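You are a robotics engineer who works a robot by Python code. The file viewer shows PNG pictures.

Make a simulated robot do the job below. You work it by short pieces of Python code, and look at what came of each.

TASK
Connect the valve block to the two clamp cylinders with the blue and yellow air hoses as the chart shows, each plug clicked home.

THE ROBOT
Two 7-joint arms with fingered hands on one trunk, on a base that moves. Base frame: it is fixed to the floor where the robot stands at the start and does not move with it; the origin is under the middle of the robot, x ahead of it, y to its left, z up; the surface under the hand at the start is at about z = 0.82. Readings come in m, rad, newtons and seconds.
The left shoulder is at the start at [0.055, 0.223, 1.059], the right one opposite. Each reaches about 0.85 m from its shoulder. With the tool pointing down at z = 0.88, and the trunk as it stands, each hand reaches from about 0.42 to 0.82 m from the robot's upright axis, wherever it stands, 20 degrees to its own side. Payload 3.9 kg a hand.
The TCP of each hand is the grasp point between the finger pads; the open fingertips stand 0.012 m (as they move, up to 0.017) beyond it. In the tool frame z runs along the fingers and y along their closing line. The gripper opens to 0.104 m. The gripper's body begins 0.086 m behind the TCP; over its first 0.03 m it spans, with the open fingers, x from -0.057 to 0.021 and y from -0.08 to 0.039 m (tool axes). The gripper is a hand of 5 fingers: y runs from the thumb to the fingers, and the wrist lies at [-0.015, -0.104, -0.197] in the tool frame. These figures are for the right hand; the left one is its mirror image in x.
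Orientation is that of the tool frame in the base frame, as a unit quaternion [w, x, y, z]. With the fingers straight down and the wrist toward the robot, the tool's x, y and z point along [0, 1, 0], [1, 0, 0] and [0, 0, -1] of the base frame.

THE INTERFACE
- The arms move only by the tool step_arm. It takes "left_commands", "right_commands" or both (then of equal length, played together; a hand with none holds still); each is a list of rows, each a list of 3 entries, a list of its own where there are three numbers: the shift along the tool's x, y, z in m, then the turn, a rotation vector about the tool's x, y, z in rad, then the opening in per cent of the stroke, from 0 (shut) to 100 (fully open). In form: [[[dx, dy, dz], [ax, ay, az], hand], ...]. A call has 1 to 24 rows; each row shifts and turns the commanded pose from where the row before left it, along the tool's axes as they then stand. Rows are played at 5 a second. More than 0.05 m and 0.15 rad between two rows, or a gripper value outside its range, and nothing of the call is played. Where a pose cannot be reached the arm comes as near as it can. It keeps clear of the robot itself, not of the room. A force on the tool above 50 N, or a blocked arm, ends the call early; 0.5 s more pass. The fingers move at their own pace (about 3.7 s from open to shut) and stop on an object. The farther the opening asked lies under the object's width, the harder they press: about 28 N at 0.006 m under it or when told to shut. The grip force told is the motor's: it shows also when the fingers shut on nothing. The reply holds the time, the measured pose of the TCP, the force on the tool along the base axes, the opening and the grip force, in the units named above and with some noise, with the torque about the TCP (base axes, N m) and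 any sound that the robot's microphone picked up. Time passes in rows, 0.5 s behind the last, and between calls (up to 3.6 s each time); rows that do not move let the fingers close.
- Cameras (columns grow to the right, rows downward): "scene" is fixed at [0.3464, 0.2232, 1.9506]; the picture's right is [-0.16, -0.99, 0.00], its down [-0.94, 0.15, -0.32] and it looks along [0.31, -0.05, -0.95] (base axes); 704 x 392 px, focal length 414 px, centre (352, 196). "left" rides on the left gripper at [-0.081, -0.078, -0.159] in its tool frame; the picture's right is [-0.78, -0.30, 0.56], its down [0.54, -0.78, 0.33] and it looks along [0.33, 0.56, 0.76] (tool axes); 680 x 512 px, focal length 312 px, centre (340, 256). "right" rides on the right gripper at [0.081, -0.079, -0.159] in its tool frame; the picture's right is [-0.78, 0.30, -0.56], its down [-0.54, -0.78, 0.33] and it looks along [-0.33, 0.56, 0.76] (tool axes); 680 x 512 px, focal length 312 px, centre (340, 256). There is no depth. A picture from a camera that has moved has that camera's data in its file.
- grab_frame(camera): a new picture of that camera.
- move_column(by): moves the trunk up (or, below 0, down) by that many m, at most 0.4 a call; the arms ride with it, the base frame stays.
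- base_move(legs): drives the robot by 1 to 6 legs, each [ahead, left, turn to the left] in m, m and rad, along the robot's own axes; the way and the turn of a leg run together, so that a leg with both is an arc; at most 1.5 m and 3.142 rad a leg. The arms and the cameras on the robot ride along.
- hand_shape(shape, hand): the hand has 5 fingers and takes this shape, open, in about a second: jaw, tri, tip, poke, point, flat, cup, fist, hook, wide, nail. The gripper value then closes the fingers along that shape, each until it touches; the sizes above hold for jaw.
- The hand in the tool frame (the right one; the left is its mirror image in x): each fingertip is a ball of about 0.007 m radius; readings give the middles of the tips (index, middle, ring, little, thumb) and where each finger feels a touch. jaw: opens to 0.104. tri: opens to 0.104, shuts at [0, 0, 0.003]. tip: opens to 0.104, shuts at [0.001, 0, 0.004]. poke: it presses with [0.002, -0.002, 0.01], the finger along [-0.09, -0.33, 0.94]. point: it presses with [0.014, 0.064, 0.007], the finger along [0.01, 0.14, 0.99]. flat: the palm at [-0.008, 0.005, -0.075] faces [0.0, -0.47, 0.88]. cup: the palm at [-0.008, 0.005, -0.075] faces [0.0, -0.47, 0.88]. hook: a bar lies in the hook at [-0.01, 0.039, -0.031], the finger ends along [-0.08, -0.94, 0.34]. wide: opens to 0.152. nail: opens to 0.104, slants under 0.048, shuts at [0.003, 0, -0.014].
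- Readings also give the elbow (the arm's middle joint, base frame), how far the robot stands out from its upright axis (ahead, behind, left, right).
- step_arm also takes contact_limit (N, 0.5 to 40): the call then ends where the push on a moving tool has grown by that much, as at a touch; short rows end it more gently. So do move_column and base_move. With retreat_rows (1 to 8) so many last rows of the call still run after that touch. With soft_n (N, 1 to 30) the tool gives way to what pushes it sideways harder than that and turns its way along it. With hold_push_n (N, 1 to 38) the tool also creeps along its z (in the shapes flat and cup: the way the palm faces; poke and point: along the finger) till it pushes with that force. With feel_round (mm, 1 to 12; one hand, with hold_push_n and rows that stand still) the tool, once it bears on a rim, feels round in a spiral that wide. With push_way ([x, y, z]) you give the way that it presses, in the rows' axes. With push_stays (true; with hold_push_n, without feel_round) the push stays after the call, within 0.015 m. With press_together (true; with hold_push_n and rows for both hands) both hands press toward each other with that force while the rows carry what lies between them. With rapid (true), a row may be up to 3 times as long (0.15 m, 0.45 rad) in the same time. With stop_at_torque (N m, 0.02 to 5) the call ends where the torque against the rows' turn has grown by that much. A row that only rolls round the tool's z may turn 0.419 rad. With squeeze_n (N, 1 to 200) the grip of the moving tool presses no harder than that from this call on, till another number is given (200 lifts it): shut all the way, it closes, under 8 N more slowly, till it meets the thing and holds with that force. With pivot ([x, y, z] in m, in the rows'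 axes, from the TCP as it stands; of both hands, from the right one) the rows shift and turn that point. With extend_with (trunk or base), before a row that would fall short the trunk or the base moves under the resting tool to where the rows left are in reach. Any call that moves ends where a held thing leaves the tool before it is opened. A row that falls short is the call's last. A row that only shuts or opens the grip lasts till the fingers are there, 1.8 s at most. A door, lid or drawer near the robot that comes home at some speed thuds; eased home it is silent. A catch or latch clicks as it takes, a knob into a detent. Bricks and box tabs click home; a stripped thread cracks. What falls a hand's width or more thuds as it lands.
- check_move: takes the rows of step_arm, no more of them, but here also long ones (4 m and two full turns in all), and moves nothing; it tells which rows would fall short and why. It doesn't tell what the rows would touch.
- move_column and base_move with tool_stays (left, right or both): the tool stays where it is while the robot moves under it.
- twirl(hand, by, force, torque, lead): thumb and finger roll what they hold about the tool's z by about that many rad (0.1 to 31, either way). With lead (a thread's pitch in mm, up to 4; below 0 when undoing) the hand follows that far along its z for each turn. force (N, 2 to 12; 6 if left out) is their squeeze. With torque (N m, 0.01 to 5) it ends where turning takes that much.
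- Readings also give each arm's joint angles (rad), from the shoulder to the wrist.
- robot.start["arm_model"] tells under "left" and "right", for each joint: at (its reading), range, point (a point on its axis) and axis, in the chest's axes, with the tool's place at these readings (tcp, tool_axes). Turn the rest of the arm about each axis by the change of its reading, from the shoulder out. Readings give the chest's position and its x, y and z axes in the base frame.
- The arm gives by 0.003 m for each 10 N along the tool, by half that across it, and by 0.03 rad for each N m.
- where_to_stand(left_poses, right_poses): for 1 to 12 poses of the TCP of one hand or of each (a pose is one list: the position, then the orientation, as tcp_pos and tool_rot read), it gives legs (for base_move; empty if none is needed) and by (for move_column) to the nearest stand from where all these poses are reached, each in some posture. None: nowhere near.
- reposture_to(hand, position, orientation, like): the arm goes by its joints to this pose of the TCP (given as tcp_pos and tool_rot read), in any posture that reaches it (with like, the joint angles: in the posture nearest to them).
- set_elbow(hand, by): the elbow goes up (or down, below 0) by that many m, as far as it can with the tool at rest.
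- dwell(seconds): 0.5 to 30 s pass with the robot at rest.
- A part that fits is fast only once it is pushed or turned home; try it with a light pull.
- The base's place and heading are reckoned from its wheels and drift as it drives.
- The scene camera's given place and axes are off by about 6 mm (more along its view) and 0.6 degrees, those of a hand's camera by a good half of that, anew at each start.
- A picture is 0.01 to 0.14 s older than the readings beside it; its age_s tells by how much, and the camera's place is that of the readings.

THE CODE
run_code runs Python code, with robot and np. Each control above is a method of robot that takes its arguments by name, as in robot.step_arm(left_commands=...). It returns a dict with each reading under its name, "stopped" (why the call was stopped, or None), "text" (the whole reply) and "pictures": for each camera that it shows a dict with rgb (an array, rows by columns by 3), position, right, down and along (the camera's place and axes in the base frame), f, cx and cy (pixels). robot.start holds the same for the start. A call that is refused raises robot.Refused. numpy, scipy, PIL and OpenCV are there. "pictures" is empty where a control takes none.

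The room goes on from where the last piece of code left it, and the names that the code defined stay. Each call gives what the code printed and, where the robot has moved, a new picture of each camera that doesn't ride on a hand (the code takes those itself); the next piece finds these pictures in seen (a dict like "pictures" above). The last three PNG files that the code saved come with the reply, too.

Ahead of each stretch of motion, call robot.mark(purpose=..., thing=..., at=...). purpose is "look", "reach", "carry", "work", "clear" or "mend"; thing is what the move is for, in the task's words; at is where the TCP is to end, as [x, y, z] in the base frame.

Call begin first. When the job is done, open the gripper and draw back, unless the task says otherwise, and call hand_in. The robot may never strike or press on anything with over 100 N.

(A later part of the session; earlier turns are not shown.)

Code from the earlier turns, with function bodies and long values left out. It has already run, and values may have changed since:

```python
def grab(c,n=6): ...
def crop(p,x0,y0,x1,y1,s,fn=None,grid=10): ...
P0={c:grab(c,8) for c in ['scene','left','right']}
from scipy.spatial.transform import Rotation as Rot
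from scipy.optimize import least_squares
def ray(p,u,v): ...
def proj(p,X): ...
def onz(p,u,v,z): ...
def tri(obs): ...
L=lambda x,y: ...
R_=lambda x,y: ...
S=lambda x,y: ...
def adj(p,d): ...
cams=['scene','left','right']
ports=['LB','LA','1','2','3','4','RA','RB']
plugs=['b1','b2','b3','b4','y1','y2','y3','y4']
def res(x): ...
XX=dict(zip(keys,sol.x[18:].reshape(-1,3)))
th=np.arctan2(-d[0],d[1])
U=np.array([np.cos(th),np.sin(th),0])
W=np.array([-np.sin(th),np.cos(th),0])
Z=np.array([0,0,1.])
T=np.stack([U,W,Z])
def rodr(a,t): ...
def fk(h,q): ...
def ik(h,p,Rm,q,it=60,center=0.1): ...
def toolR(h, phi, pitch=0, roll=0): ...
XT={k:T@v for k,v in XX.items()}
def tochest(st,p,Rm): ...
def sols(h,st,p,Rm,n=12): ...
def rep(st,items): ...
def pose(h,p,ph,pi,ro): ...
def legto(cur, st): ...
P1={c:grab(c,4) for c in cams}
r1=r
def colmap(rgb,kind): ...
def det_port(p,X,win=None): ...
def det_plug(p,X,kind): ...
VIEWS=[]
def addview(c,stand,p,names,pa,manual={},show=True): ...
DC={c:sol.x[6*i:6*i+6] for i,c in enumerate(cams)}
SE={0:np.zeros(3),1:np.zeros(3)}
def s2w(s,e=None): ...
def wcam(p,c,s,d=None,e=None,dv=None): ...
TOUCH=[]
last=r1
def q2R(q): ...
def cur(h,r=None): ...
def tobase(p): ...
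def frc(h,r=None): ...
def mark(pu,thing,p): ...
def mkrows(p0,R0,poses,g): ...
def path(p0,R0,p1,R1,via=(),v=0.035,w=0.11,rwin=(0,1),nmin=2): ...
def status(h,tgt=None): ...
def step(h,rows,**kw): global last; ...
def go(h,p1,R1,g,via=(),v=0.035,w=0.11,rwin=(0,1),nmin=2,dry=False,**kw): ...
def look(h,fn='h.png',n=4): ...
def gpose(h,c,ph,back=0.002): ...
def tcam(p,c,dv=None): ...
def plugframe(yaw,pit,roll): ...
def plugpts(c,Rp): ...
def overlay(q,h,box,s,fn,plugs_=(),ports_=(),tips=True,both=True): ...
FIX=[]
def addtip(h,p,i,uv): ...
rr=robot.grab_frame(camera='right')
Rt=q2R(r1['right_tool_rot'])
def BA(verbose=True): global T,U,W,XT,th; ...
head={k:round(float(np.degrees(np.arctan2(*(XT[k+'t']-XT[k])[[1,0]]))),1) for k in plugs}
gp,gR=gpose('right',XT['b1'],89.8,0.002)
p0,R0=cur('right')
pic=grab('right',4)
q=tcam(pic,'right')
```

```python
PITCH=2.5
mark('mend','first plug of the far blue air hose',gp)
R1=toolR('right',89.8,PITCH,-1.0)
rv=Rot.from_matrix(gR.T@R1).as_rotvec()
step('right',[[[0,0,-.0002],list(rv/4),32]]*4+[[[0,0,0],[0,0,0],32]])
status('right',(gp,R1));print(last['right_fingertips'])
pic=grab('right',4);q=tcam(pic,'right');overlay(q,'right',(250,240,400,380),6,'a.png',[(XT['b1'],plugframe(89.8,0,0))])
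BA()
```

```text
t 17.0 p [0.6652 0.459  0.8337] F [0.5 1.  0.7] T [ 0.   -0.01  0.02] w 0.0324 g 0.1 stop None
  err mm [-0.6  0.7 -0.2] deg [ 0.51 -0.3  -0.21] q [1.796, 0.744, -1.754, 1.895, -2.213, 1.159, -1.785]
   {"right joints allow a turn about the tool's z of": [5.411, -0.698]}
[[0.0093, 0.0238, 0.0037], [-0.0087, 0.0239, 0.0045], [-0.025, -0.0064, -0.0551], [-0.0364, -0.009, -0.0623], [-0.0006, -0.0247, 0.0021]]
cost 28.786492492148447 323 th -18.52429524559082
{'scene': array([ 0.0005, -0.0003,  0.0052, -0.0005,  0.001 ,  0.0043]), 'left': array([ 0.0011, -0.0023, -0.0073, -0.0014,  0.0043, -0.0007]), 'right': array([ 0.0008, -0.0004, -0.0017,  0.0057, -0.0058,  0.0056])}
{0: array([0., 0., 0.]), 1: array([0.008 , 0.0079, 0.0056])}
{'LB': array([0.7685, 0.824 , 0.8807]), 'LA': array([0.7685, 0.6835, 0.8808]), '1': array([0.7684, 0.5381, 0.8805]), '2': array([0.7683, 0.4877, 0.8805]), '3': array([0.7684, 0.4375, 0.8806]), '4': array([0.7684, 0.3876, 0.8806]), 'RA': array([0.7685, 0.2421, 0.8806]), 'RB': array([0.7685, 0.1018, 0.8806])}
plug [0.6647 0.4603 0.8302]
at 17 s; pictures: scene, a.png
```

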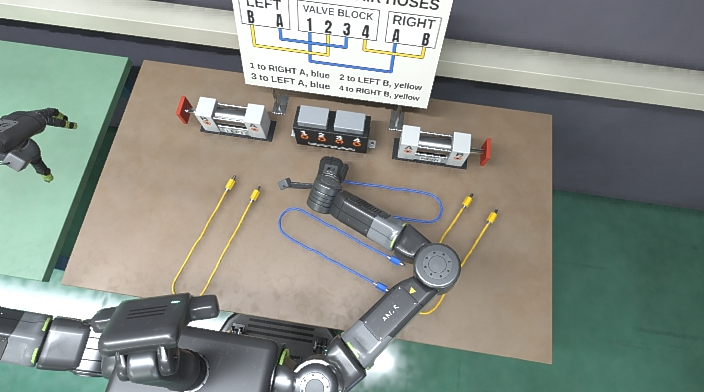

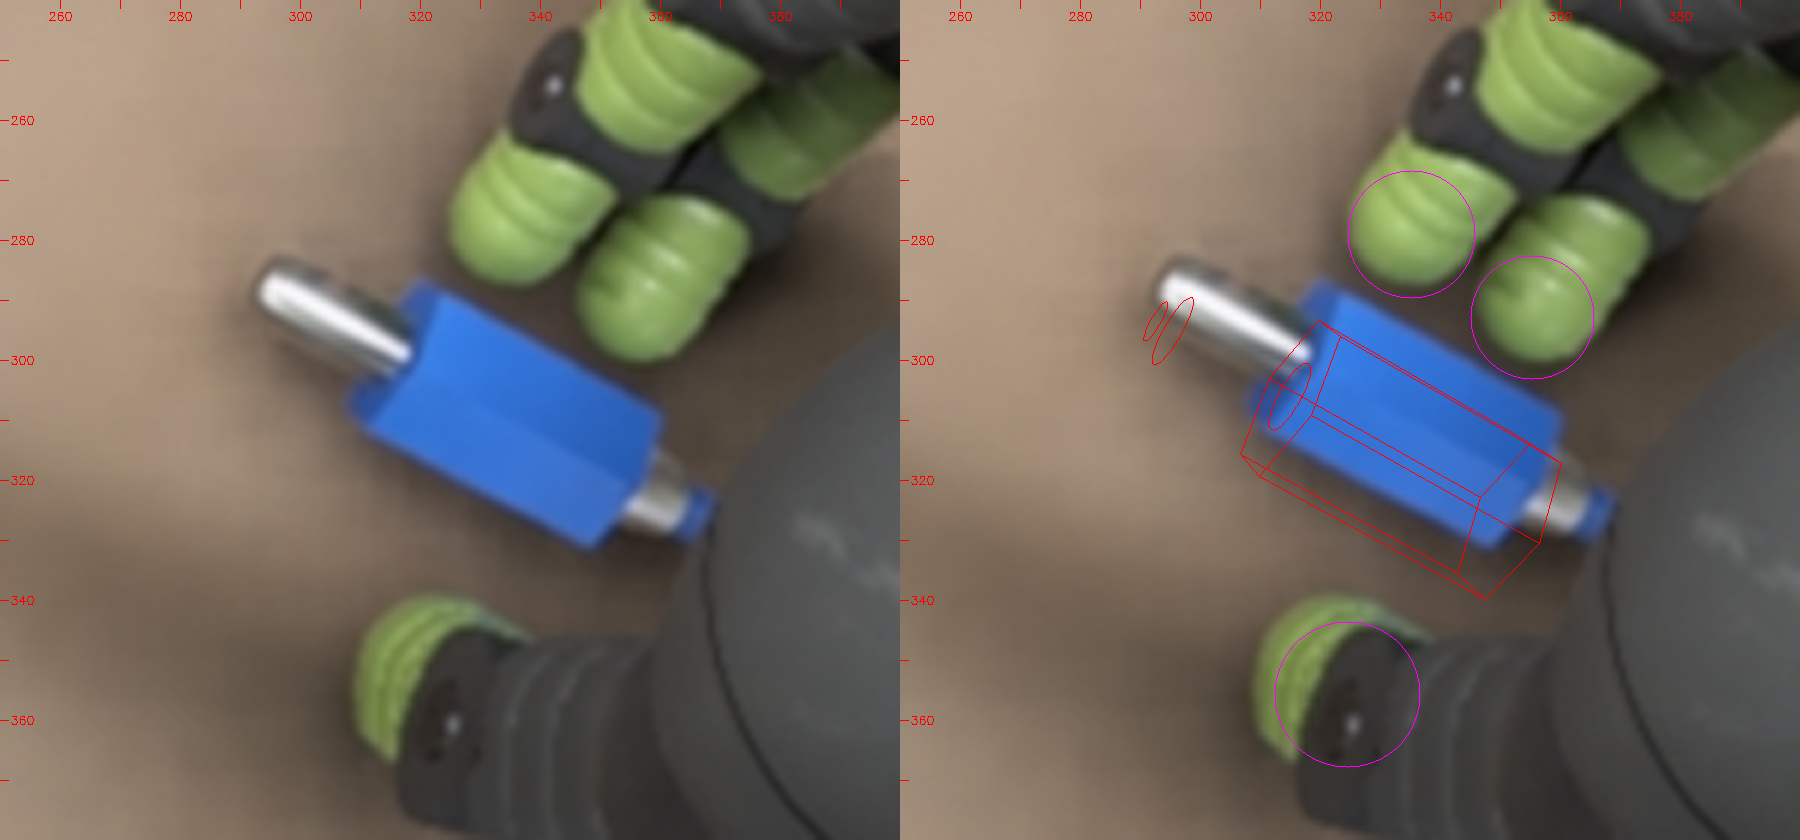

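```python
q=tcam(pic,'right');uv,_=det_plug(q,XT['b1'],'b');c=onz(q,*uv,XT['b1'][2]);print(c)
PITCH=1.5
R1=toolR('right',90.5,PITCH,-2.5)
gp=np.array([c[0],c[1]-.002,0.8325])
p0,R0=cur('right')
rows=mkrows(p0,R0,path(p0,R0,gp,R1),32)
step('right',rows);status('right',(gp,R1));print(last['right_fingertips'])
step('right',[[[0,0,0],[0,0,0],32]]*3+[[[0,0,0],[0,0,0],0]]*3,hold_push_n=3,squeeze_n=5)
status('right',(gp,R1));print(last['right_fingertips'])
pic=grab('right',4);q=tcam(pic,'right');overlay(q,'right',(250,240,400,380),6,'a.png',[(c,plugframe(90.5,0,0))])
```

```text
[0.6696 0.461  0.8302]
t 17.7 p [0.6697 0.459  0.8345] F [-0.2 -0.6  2.1] T [0.   0.05 0.02] w 0.0325 g 0.0 stop None
  err mm [0.1 0.  2. ] deg [-0.16  0.25  0.08] q [1.799, 0.728, -1.761, 1.883, -2.231, 1.166, -1.799]
   {'right_touch': [None, None, None, None, [0.0042, -0.0288, 0.0118]], "right joints allow a turn about the tool's z of": [5.411, -0.698]}
[[0.0093, 0.0238, 0.0037], [-0.0087, 0.0239, 0.0045], [-0.025, -0.0064, -0.0551], [-0.0364, -0.009, -0.0623], [-0.0006, -0.0247, 0.0021]]
t 20.3 p [0.6699 0.4593 0.8347] F [ 0.6 -1.1  2.8] T [ 0.01  0.01 -0.02] w 0.0081 g 5.1 stop None
  err mm [0.3 0.3 2.2] deg [-0.16 -0.16 -0.08] q [1.798, 0.728, -1.761, 1.887, -2.243, 1.166, -1.791]
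   {'left_mean force': [-0.12, -0.02, -0.04], 'right_mean force': [-0.45, 0.22, 2.91], 'right_touch': [[0.0099, 0.0052, 0.0054], [-0.0093, 0.0075, 0.006], None, None, [0.0004, -0.0121, 0.005]], "right joints allow a turn about the tool's z of": [5.411, -0.698]}
[[0.0084, 0.0097, 0.0049], [-0.0094, 0.012, 0.0046], [-0.0255, -0.007, -0.0619], [-0.0366, -0.008, -0.0678], [-0.0012, -0.0166, 0.0038]]
at 20 s; pictures: scene, a.png
```

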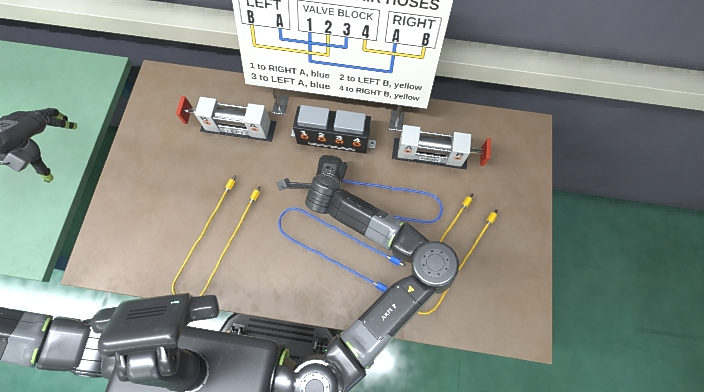

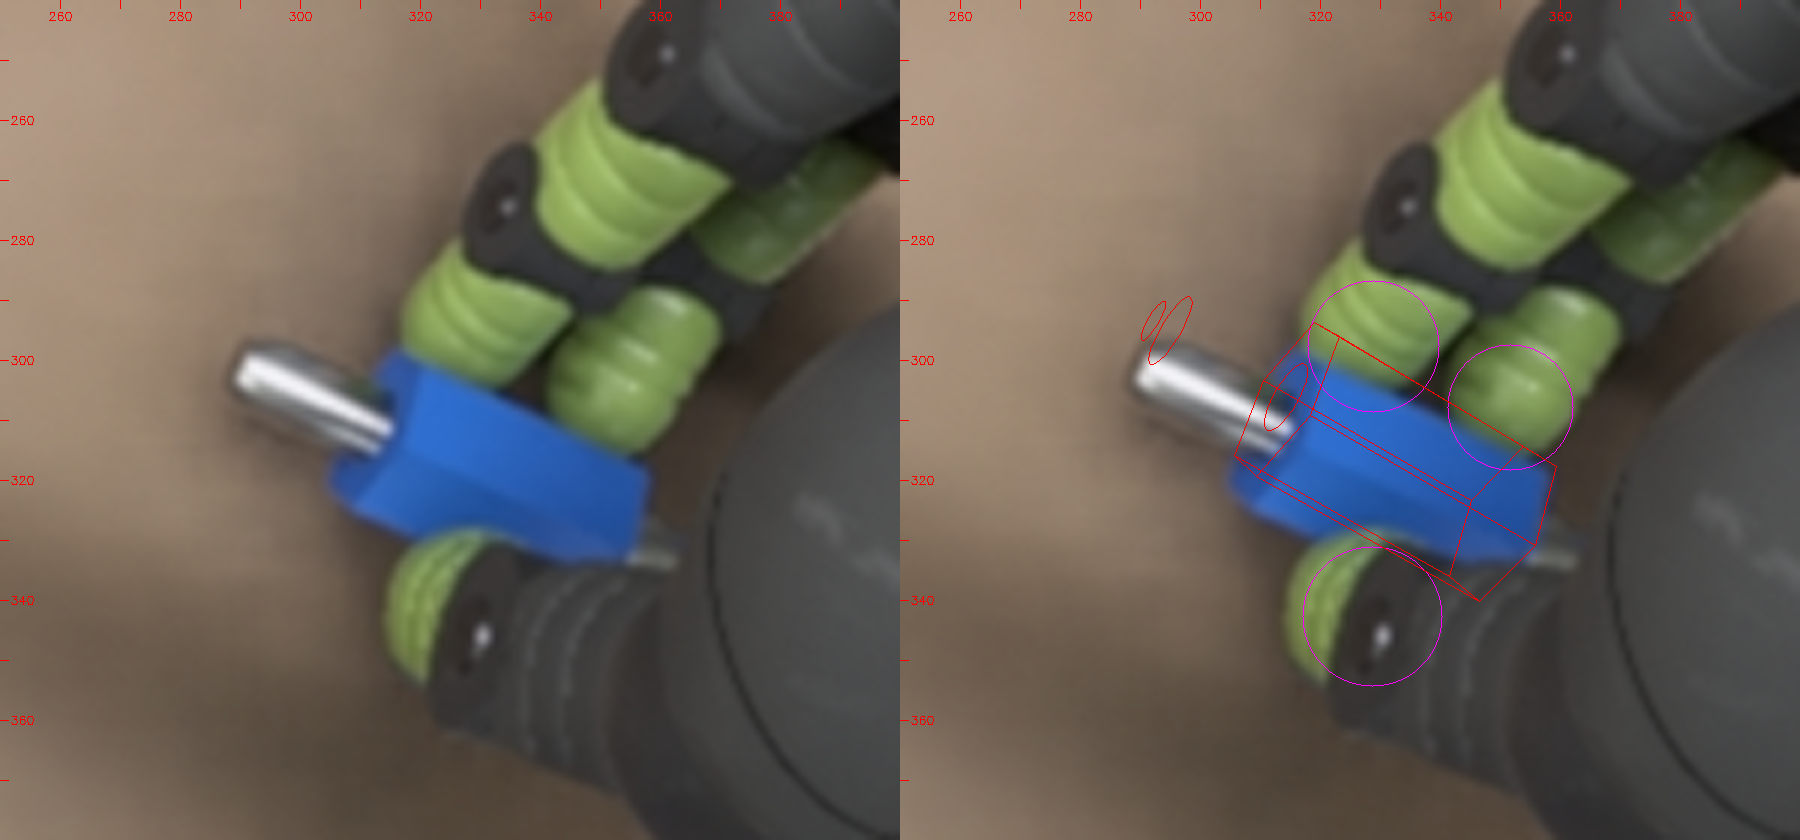

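```python
mark('reach','first plug of the far blue air hose',gp)
step('right',[[[0,0,-.0004],[0,0,0],0]]*2,squeeze_n=14)
status('right',(gp,R1));print(last['right_fingertips'])
pic=grab('right',4);q=tcam(pic,'right');overlay(q,'right',(270,270,380,370),8,'a.png',[(c+[-.003,0,0],plugframe(96,0,25))])
```

```text
t 21.2 p [0.6694 0.4597 0.8336] F [-0.4 -0.3  3.6] T [ 0.01 -0.02 -0.01] w 0.0071 g 5.2 stop None
  err mm [-0.2  0.6  1.1] deg [-0.16 -0.16 -0.08] q [1.799, 0.728, -1.761, 1.888, -2.241, 1.168, -1.792]
   {'right_touch': [[0.0092, 0.0055, 0.0078], [-0.0108, 0.0063, 0.0059], None, None, [-0.0002, -0.0121, 0.0062]], "right joints allow a turn about the tool's z of": [5.411, -0.698]}
[[0.0106, 0.0095, 0.0047], [-0.0089, 0.011, 0.0035], [-0.0248, -0.0056, -0.0651], [-0.0379, -0.006, -0.0702], [-0.0013, -0.0177, 0.0028]]
at 21 s; pictures: scene, a.png
```

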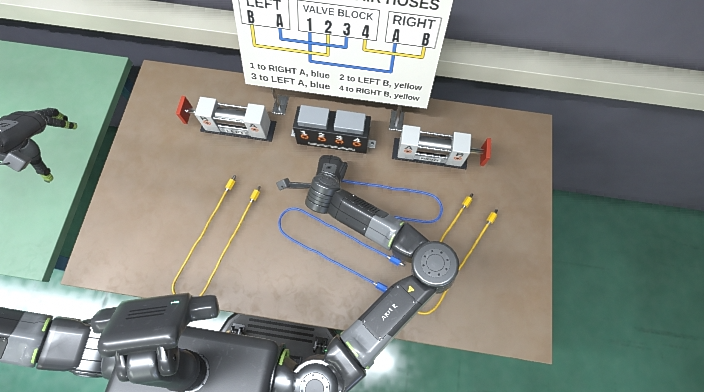

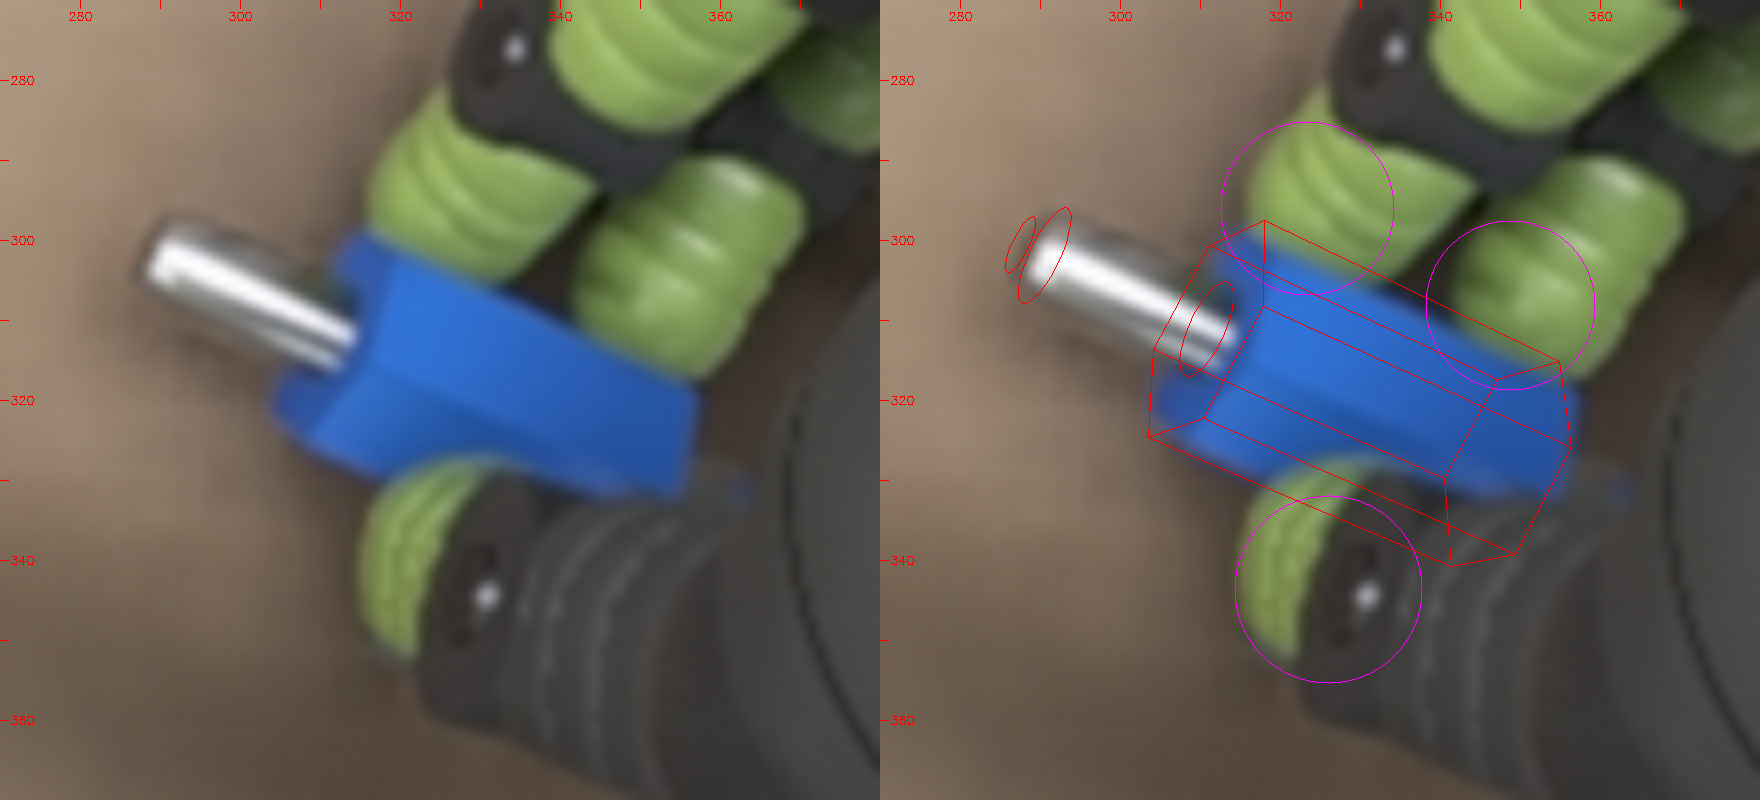

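```python
mark('carry','blue air hose plug to RIGHT A',XT['RA']-[.045,0,0])
p0,R0=cur('right')
step('right',mkrows(p0,R0,[(p0+[0,-.001*i*i/2,.008*i],R0) for i in range(1,5)],0),squeeze_n=14)
status('right');print(last['right_fingertips'])
pic=look('right');q=tcam(pic,'right');overlay(q,'right',(270,270,380,370),8,'a.png',[])
```

```text
t 22.4 p [0.6695 0.4518 0.8648] F [ 0.8 -0.2 -0.3] T [0.02 0.02 0.02] w 0.0 g 0.1 stop stopped in row 4 (right hand): the held thing left the tool; the commanded pose is now the measured one
   {"right joints allow a turn about the tool's z of": [5.411, -0.698], 'stopped in row 4 (right hand)': 'the held thing left the tool; the commanded pose is now the measured one'}
[[0.0087, 0.0037, 0.0049], [-0.0092, 0.007, 0.0034], [-0.0254, -0.0067, -0.057], [-0.0368, -0.0081, -0.0635], [-0.0001, -0.0083, 0.0026]]
at 22 s; pictures: scene, h.png, a.png
```

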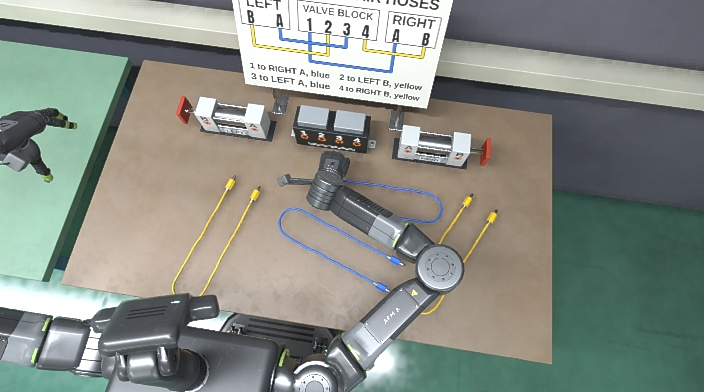

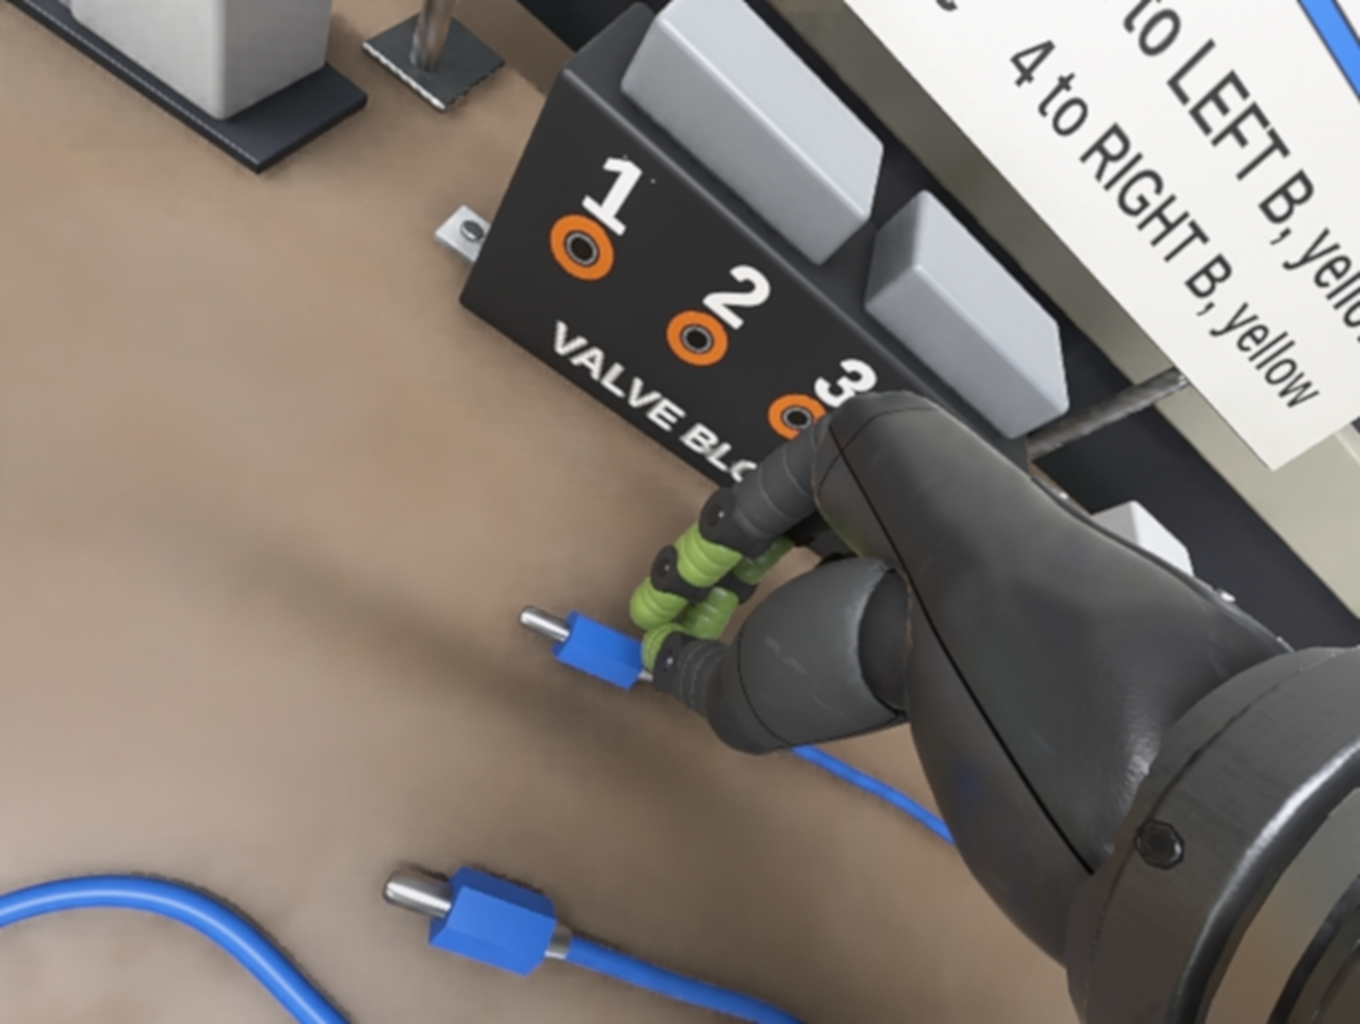

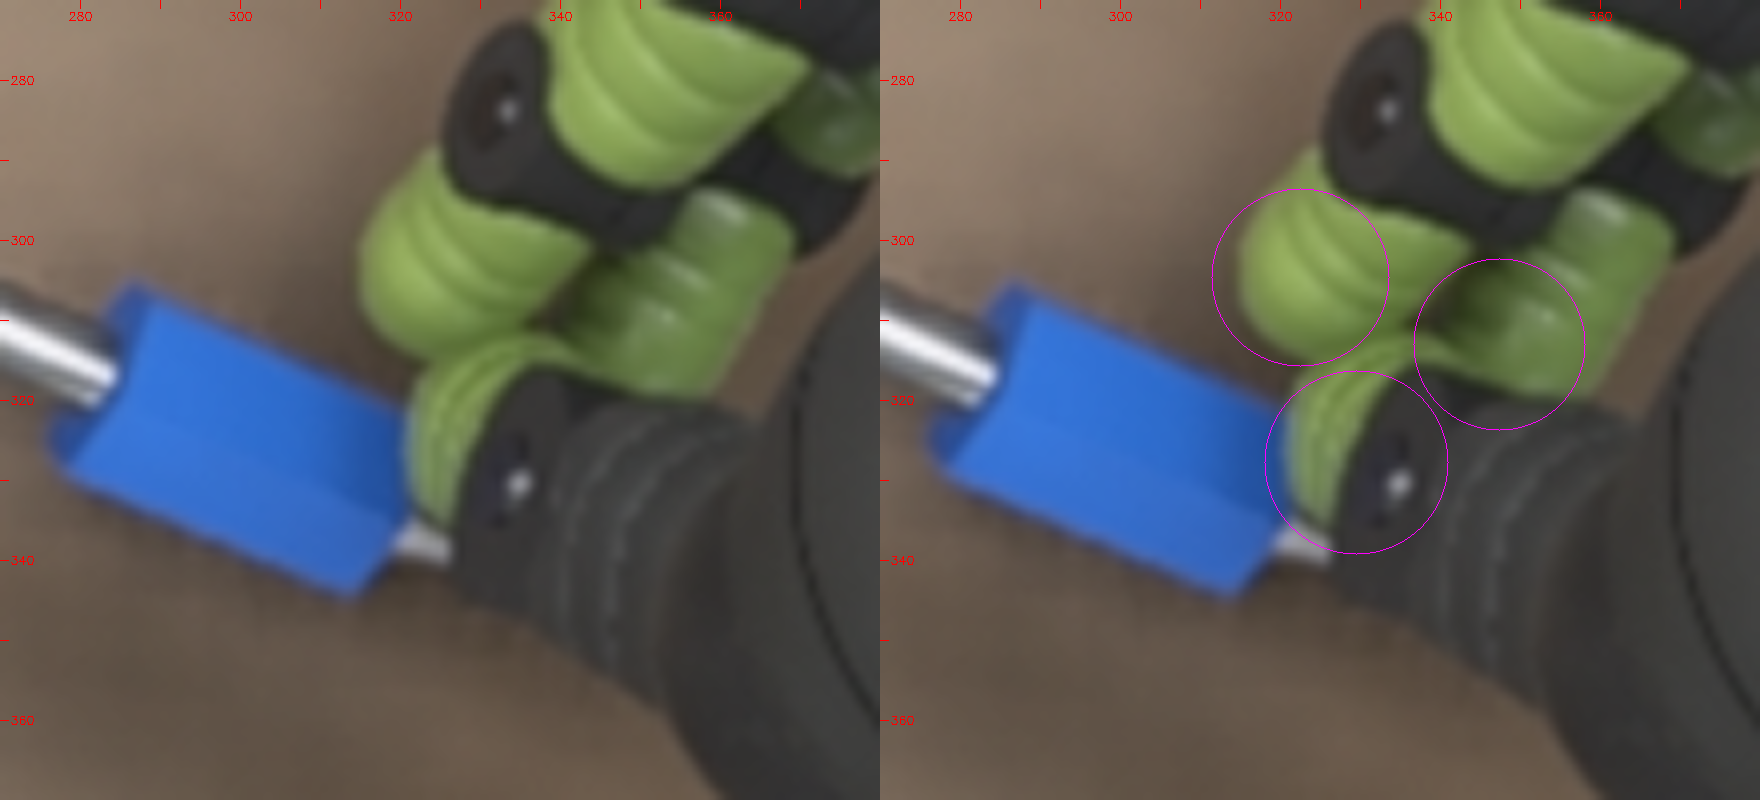

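```python
q=tcam(pic,'right')
a=onz(q,282.5,317,XT['b1'][2]);b=onz(q,260.5,307.5,XT['b1'][2]);uv,_=det_plug(q,XT['b1'],'b');c=onz(q,*uv,XT['b1'][2]);print(c,a,b,np.degrees(np.arctan2(*(b-c)[[1,0]])))
mark('mend','first plug of the far blue air hose',c)
last=robot.hand_shape(shape='nail',hand='right');print(last['right_fingertips'])
R1=toolR('right',95,2,0)
go('right',c+[0,-.004,.022],R1,28,nmin=12)
print(last['right_fingertips'])
pic=look('right');q=tcam(pic,'right');overlay(q,'right',(250,240,400,380),6,'a.png',[(c,plugframe(95,0,0))])
```

```text
[0.667  0.4588 0.8302] [0.6664 0.4725 0.8302] [0.6648 0.4888 0.8302] 94.32544016596538
[[0.0017, 0.0531, 0.0045], [-0.0088, -0.0042, -0.047], [-0.0255, -0.0065, -0.0541], [-0.0361, -0.0075, -0.0625], [0.0001, -0.0561, 0.0033]]
t 26.4 p [0.6674 0.454  0.852 ] F [-0.1 -0.4 -0.3] T [-0.06  0.03 -0.01] w 0.0297 g 0.0 stop None
  err mm [ 0.4 -0.8 -0.2] deg [-0.18 -0.12 -0.12] q [1.833, 0.759, -1.731, 1.868, -2.107, 1.134, -1.953]
   {"right joints allow a turn about the tool's z of": [5.411, -0.524]}
[[0.0026, 0.0215, -0.0132], [-0.0088, -0.0042, -0.047], [-0.0255, -0.0065, -0.0541], [-0.0372, -0.0082, -0.0611], [0.0023, -0.0228, -0.0144]]
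at 26 s; pictures: scene, h.png, a.png
```

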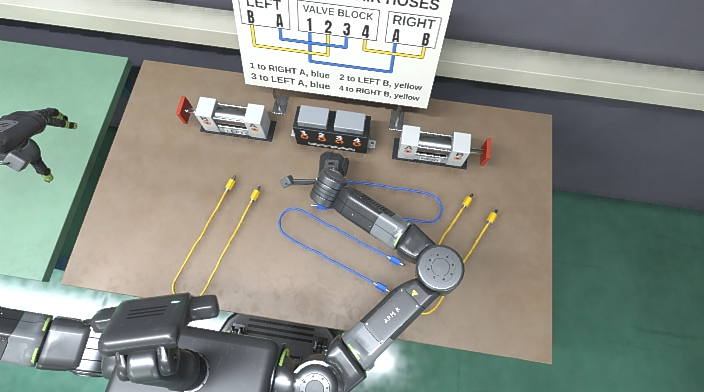

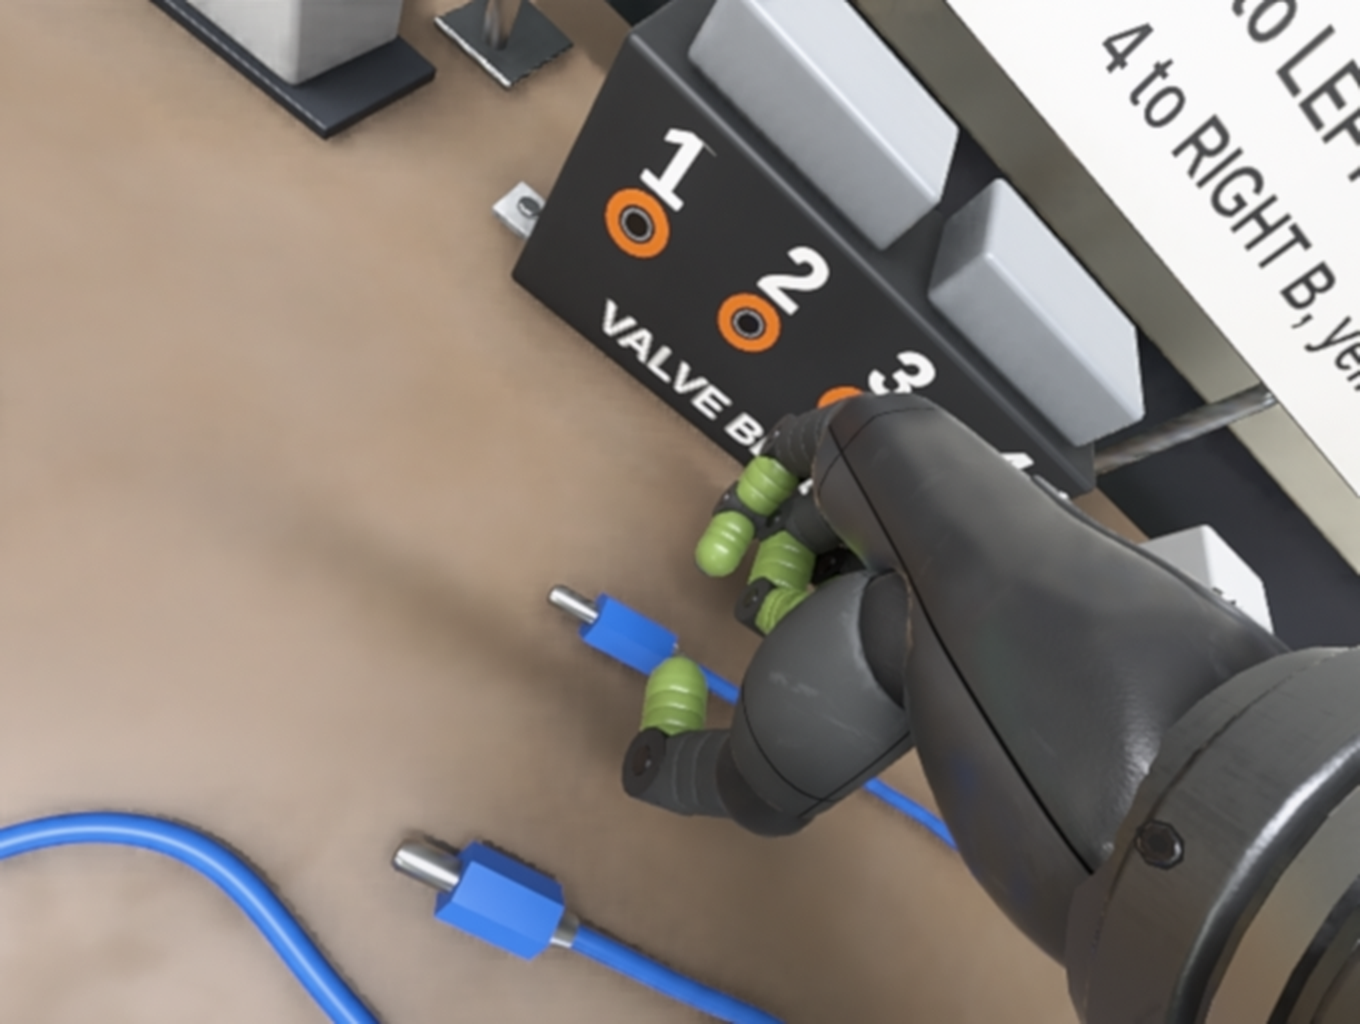

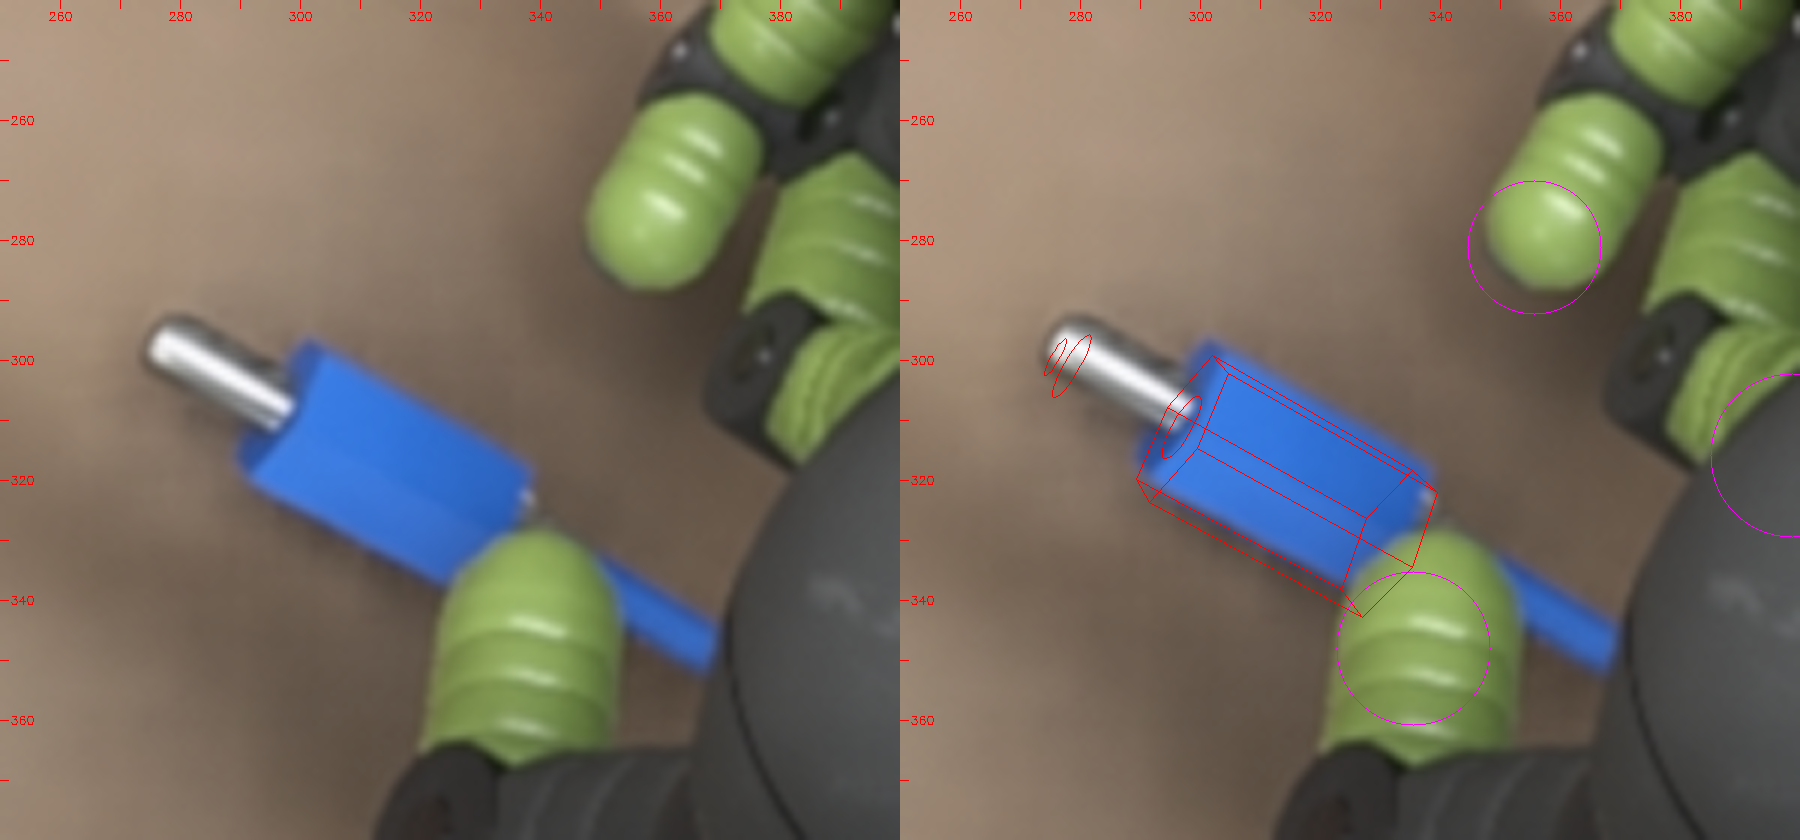

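```python
Rt=q2R(last['right_tool_rot']);print(Rt.T@(pic['position']-last['right_tcp_pos']),Rt.T@pic['along'],Rt.T@pic['right'])
CM={'right':dict(position=np.array([.0812,-.0788,-.1586]),right=np.array([-.776,.296,-.557]),along=np.array([-.334,.5555,.7612]))}
CM['left']=dict(position=np.array([-.0808,-.0784,-.1592]),right=np.array([-.776,-.296,.557]),along=np.array([.334,.5555,.7612]))
for m in CM.values():
    m['along']/=np.linalg.norm(m['along']);m['down']=np.cross(m['along'],m['right']);m['down']/=np.linalg.norm(m['down']);m['right']=np.cross(m['down'],m['along'])
def bytcp(p,h,r=None):
    r=r or last;Rt=q2R(r[h+'_tool_rot']);q=dict(p)
    for k in ['right','down','along']: q[k]=Rt@CM[h][k]
    q['position']=Rt@CM[h]['position']+r[h+'_tcp_pos'];return q
q2=tcam(bytcp(pic,'right'),'right')
print(proj(q,c),proj(q2,c))
print(onz(q,313.8,318.2,c[2]),onz(q2,313.8,318.2,c[2]))
c=onz(q2,313.8,318.2,c[2])
d=np.array([np.cos(np.radians(94.5)),np.sin(np.radians(94.5)),0])
R1=toolR('right',94.5,2,-1)
gp=c-0.001*d-R1@[.0025,-.0005,-.014];gp[2]=0.8222+.0105-.014
print(gp)
go('right',gp,R1,28,via=[gp+[0,0,.02]],v=.01,contact_limit=3)
print(last['right_fingertips'])
pic=grab('right',4);q=tcam(bytcp(pic,'right'),'right');overlay(q,'right',(270,240,420,380),6,'a.png',[(c,plugframe(94.5,0,0))])
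```

```text
[ 0.0819 -0.077  -0.1595] [-0.3338  0.5545  0.7624] [-0.7759  0.2976 -0.5562]
[314.529  320.9594] [315.014  318.2629]
[0.6684 0.4602 0.8302] [0.6666 0.4596 0.8302]
[0.6676 0.4567 0.8187]
t 28.2 p [0.6658 0.4584 0.8189] F [ 0.2 -0.3  0.1] T [-0.01 -0.03 -0.05] w 0.0297 g 0.0 stop None
  err mm [-1.8  1.7  0.2] deg [0.18 0.31 0.37] q [1.763, 0.752, -1.752, 1.869, -2.206, 1.089, -1.895]
   {"right joints allow a turn about the tool's z of": [5.585, -0.698]}
[[0.0026, 0.0215, -0.0132], [-0.0088, -0.0042, -0.047], [-0.0255, -0.0065, -0.0541], [-0.0372, -0.0082, -0.0611], [0.0023, -0.0228, -0.0144]]
at 28 s; pictures: scene, a.png
```

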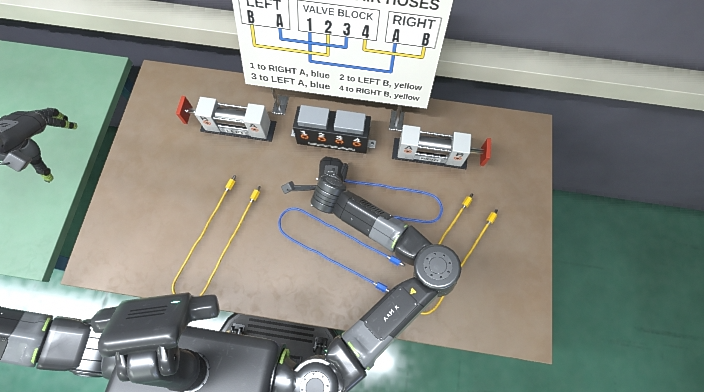

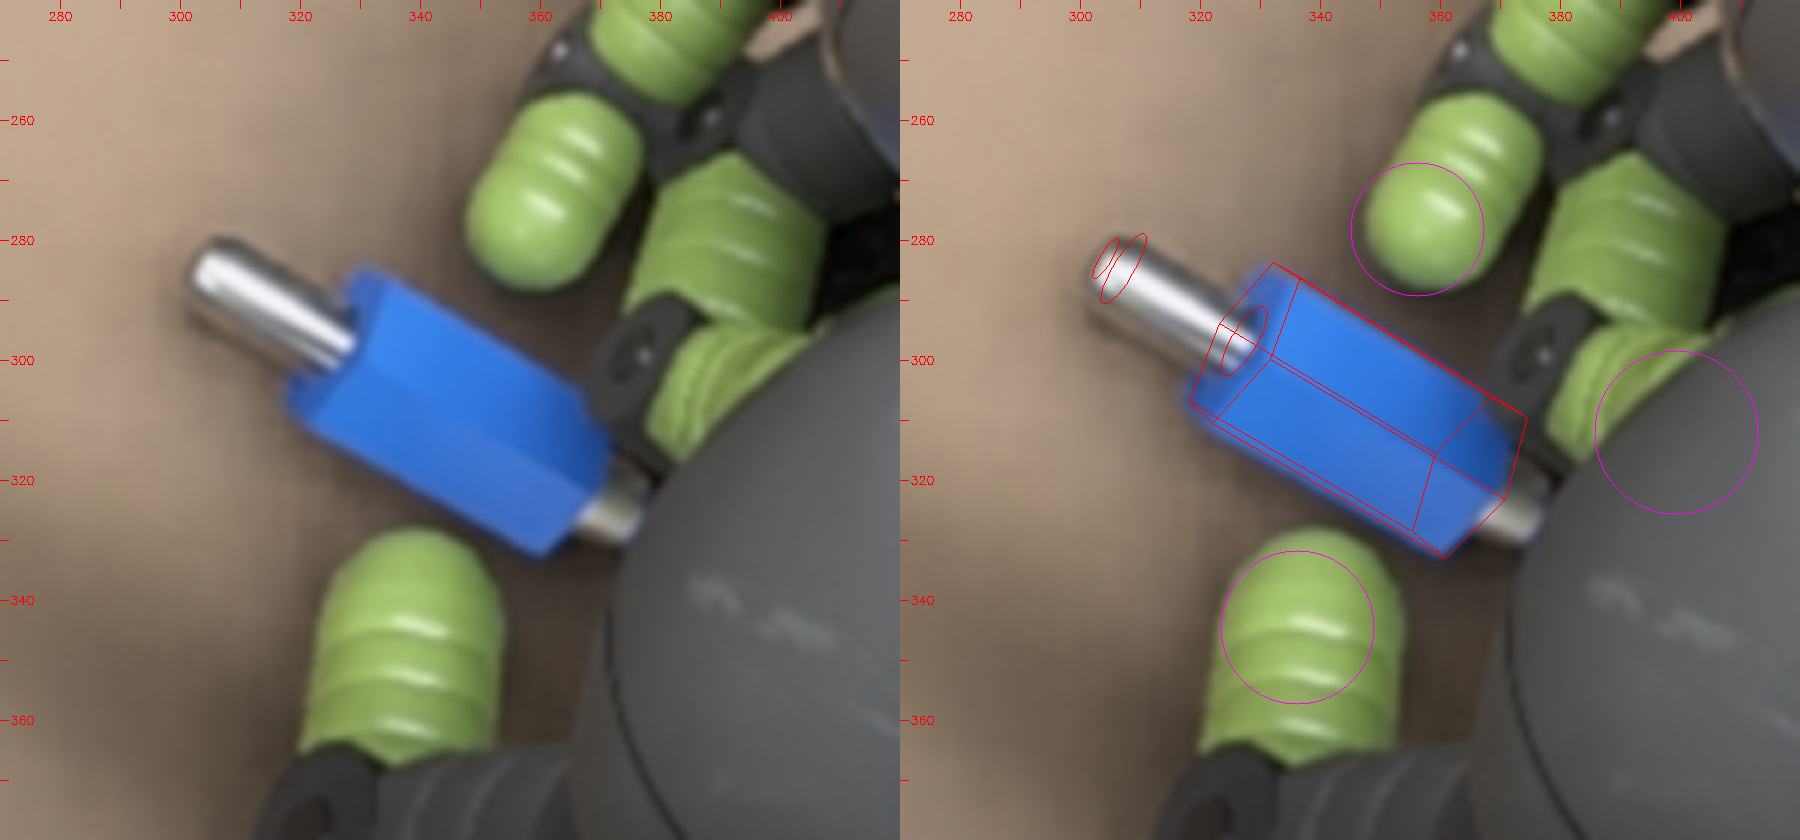

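```python
step('right',[[[-.0004,.0002,0],[0,0,0],28]]*3+[[[0,0,0],[0,0,0],28]]*3,hold_push_n=3)
status('right',(gp,R1))
step('right',[[[0,0,0],[0,0,0],0]]*2,hold_push_n=3,squeeze_n=5)
status('right',(gp,R1));print(last['right_fingertips'])
pic=grab('right',4);q=tcam(bytcp(pic,'right'),'right');overlay(q,'right',(285,250,405,370),7,'a.png',[(c,plugframe(94.5,0,0))])
```

```text
t 29.6 p [0.6674 0.4574 0.8137] F [-0.7  0.5  3.5] T [-0.02  0.02  0.02] w 0.0297 g 0.1 stop None
  err mm [-0.1  0.7 -5. ] deg [0.18 0.31 0.37] q [1.749, 0.752, -1.756, 1.862, -2.22, 1.079, -1.892]
   {'left_mean force': [0.07, 0.07, 0.18], 'right_mean force': [0.07, 0.07, 0.31], 'right_touch': [[0.0057, 0.0183, -0.0074], None, None, None, [-0.0025, -0.0256, -0.0081]], "right joints allow a turn about the tool's z of": [5.411, -0.698]}
t 31.4 p [0.6678 0.4573 0.8135] F [0.3 0.6 2.9] T [-0.01 -0.   -0.01] w 0.013 g 5.3 stop None
  err mm [ 0.2  0.6 -5.2] deg [0.12 0.21 0.37] q [1.749, 0.752, -1.756, 1.861, -2.22, 1.077, -1.894]
   {'left_mean force': [0.41, -0.22, 0.26], 'right_mean force': [-0.14, 0.03, 2.87], 'right_touch': [[0.0039, 0.01, -0.0122], None, None, None, [0.0028, -0.01, -0.0142]], "right joints allow a turn about the tool's z of": [5.411, -0.698]}
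[[0.0035, 0.0134, -0.014], [-0.0095, -0.0046, -0.0529], [-0.025, -0.0071, -0.0613], [-0.0363, -0.0078, -0.0661], [0.0017, -0.0146, -0.0154]]
at 31 s; pictures: scene, a.png
```

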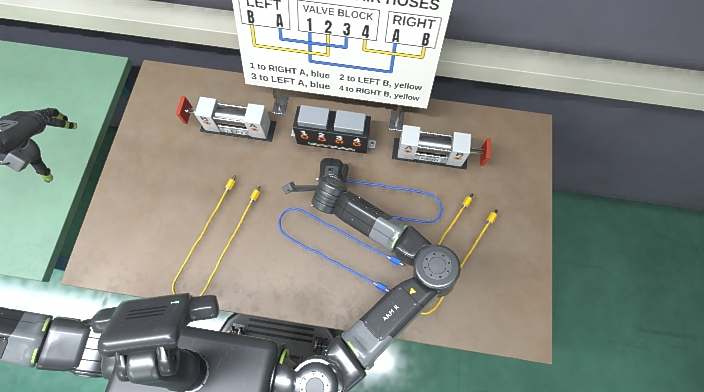

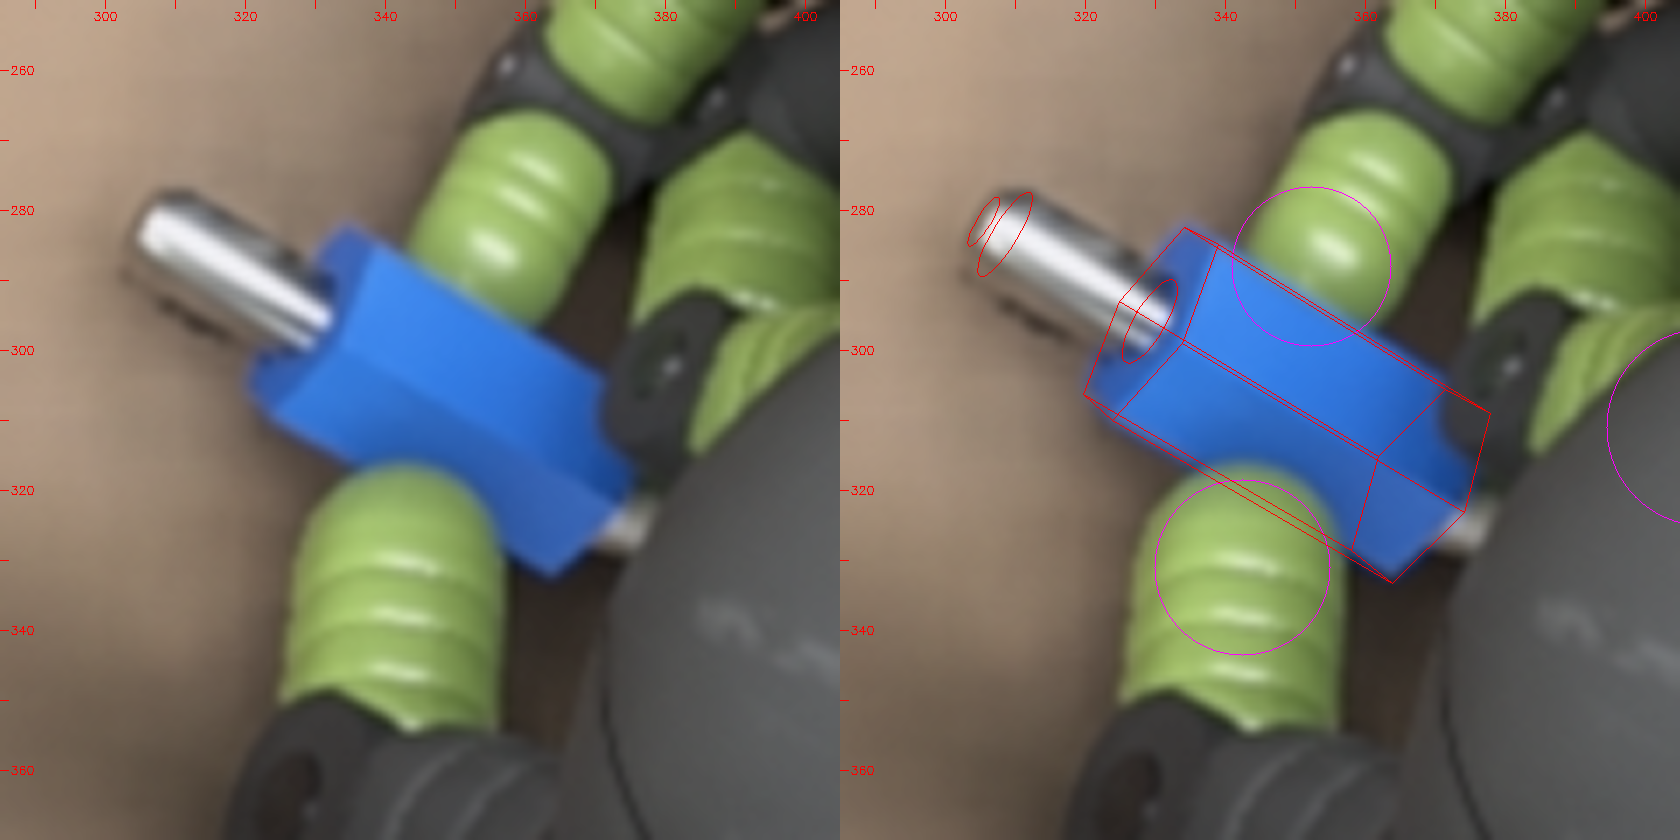

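```python
mark('carry','blue air hose plug to RIGHT A',XT['RA']-[.045,0,0.015])
p0,R0=cur('right');cin=R0.T@(c-p0);Rin=R0.T@plugframe(94.5,0,0);print(cin)
step('right',mkrows(p0,R0,[(p0+[0,0,.008*i],R0) for i in range(1,4)],0))
status('right');print(last['right_fingertips'])
p0,R0=cur('right')
pic=grab('right',4);q=tcam(bytcp(pic,'right'),'right');overlay(q,'right',(285,250,405,370),7,'a.png',[(p0+R0@cin,R0@Rin)])
```

```text
[ 0.003  -0.0008 -0.0166]
t 32.5 p [0.6671 0.4576 0.8347] F [-0.3  0.2  0. ] T [-0.02  0.05 -0.05] w 0.0123 g 4.8 stop None
   {'right_touch': [[0.0032, 0.008, -0.0149], None, None, None, [0.0028, -0.0093, -0.0139]], "right joints allow a turn about the tool's z of": [5.585, -0.698]}
[[0.0035, 0.0134, -0.014], [-0.0089, -0.0032, -0.0573], [-0.0256, -0.006, -0.063], [-0.0364, -0.0063, -0.0688], [0.0034, -0.015, -0.0158]]
at 33 s; pictures: scene, a.png
```

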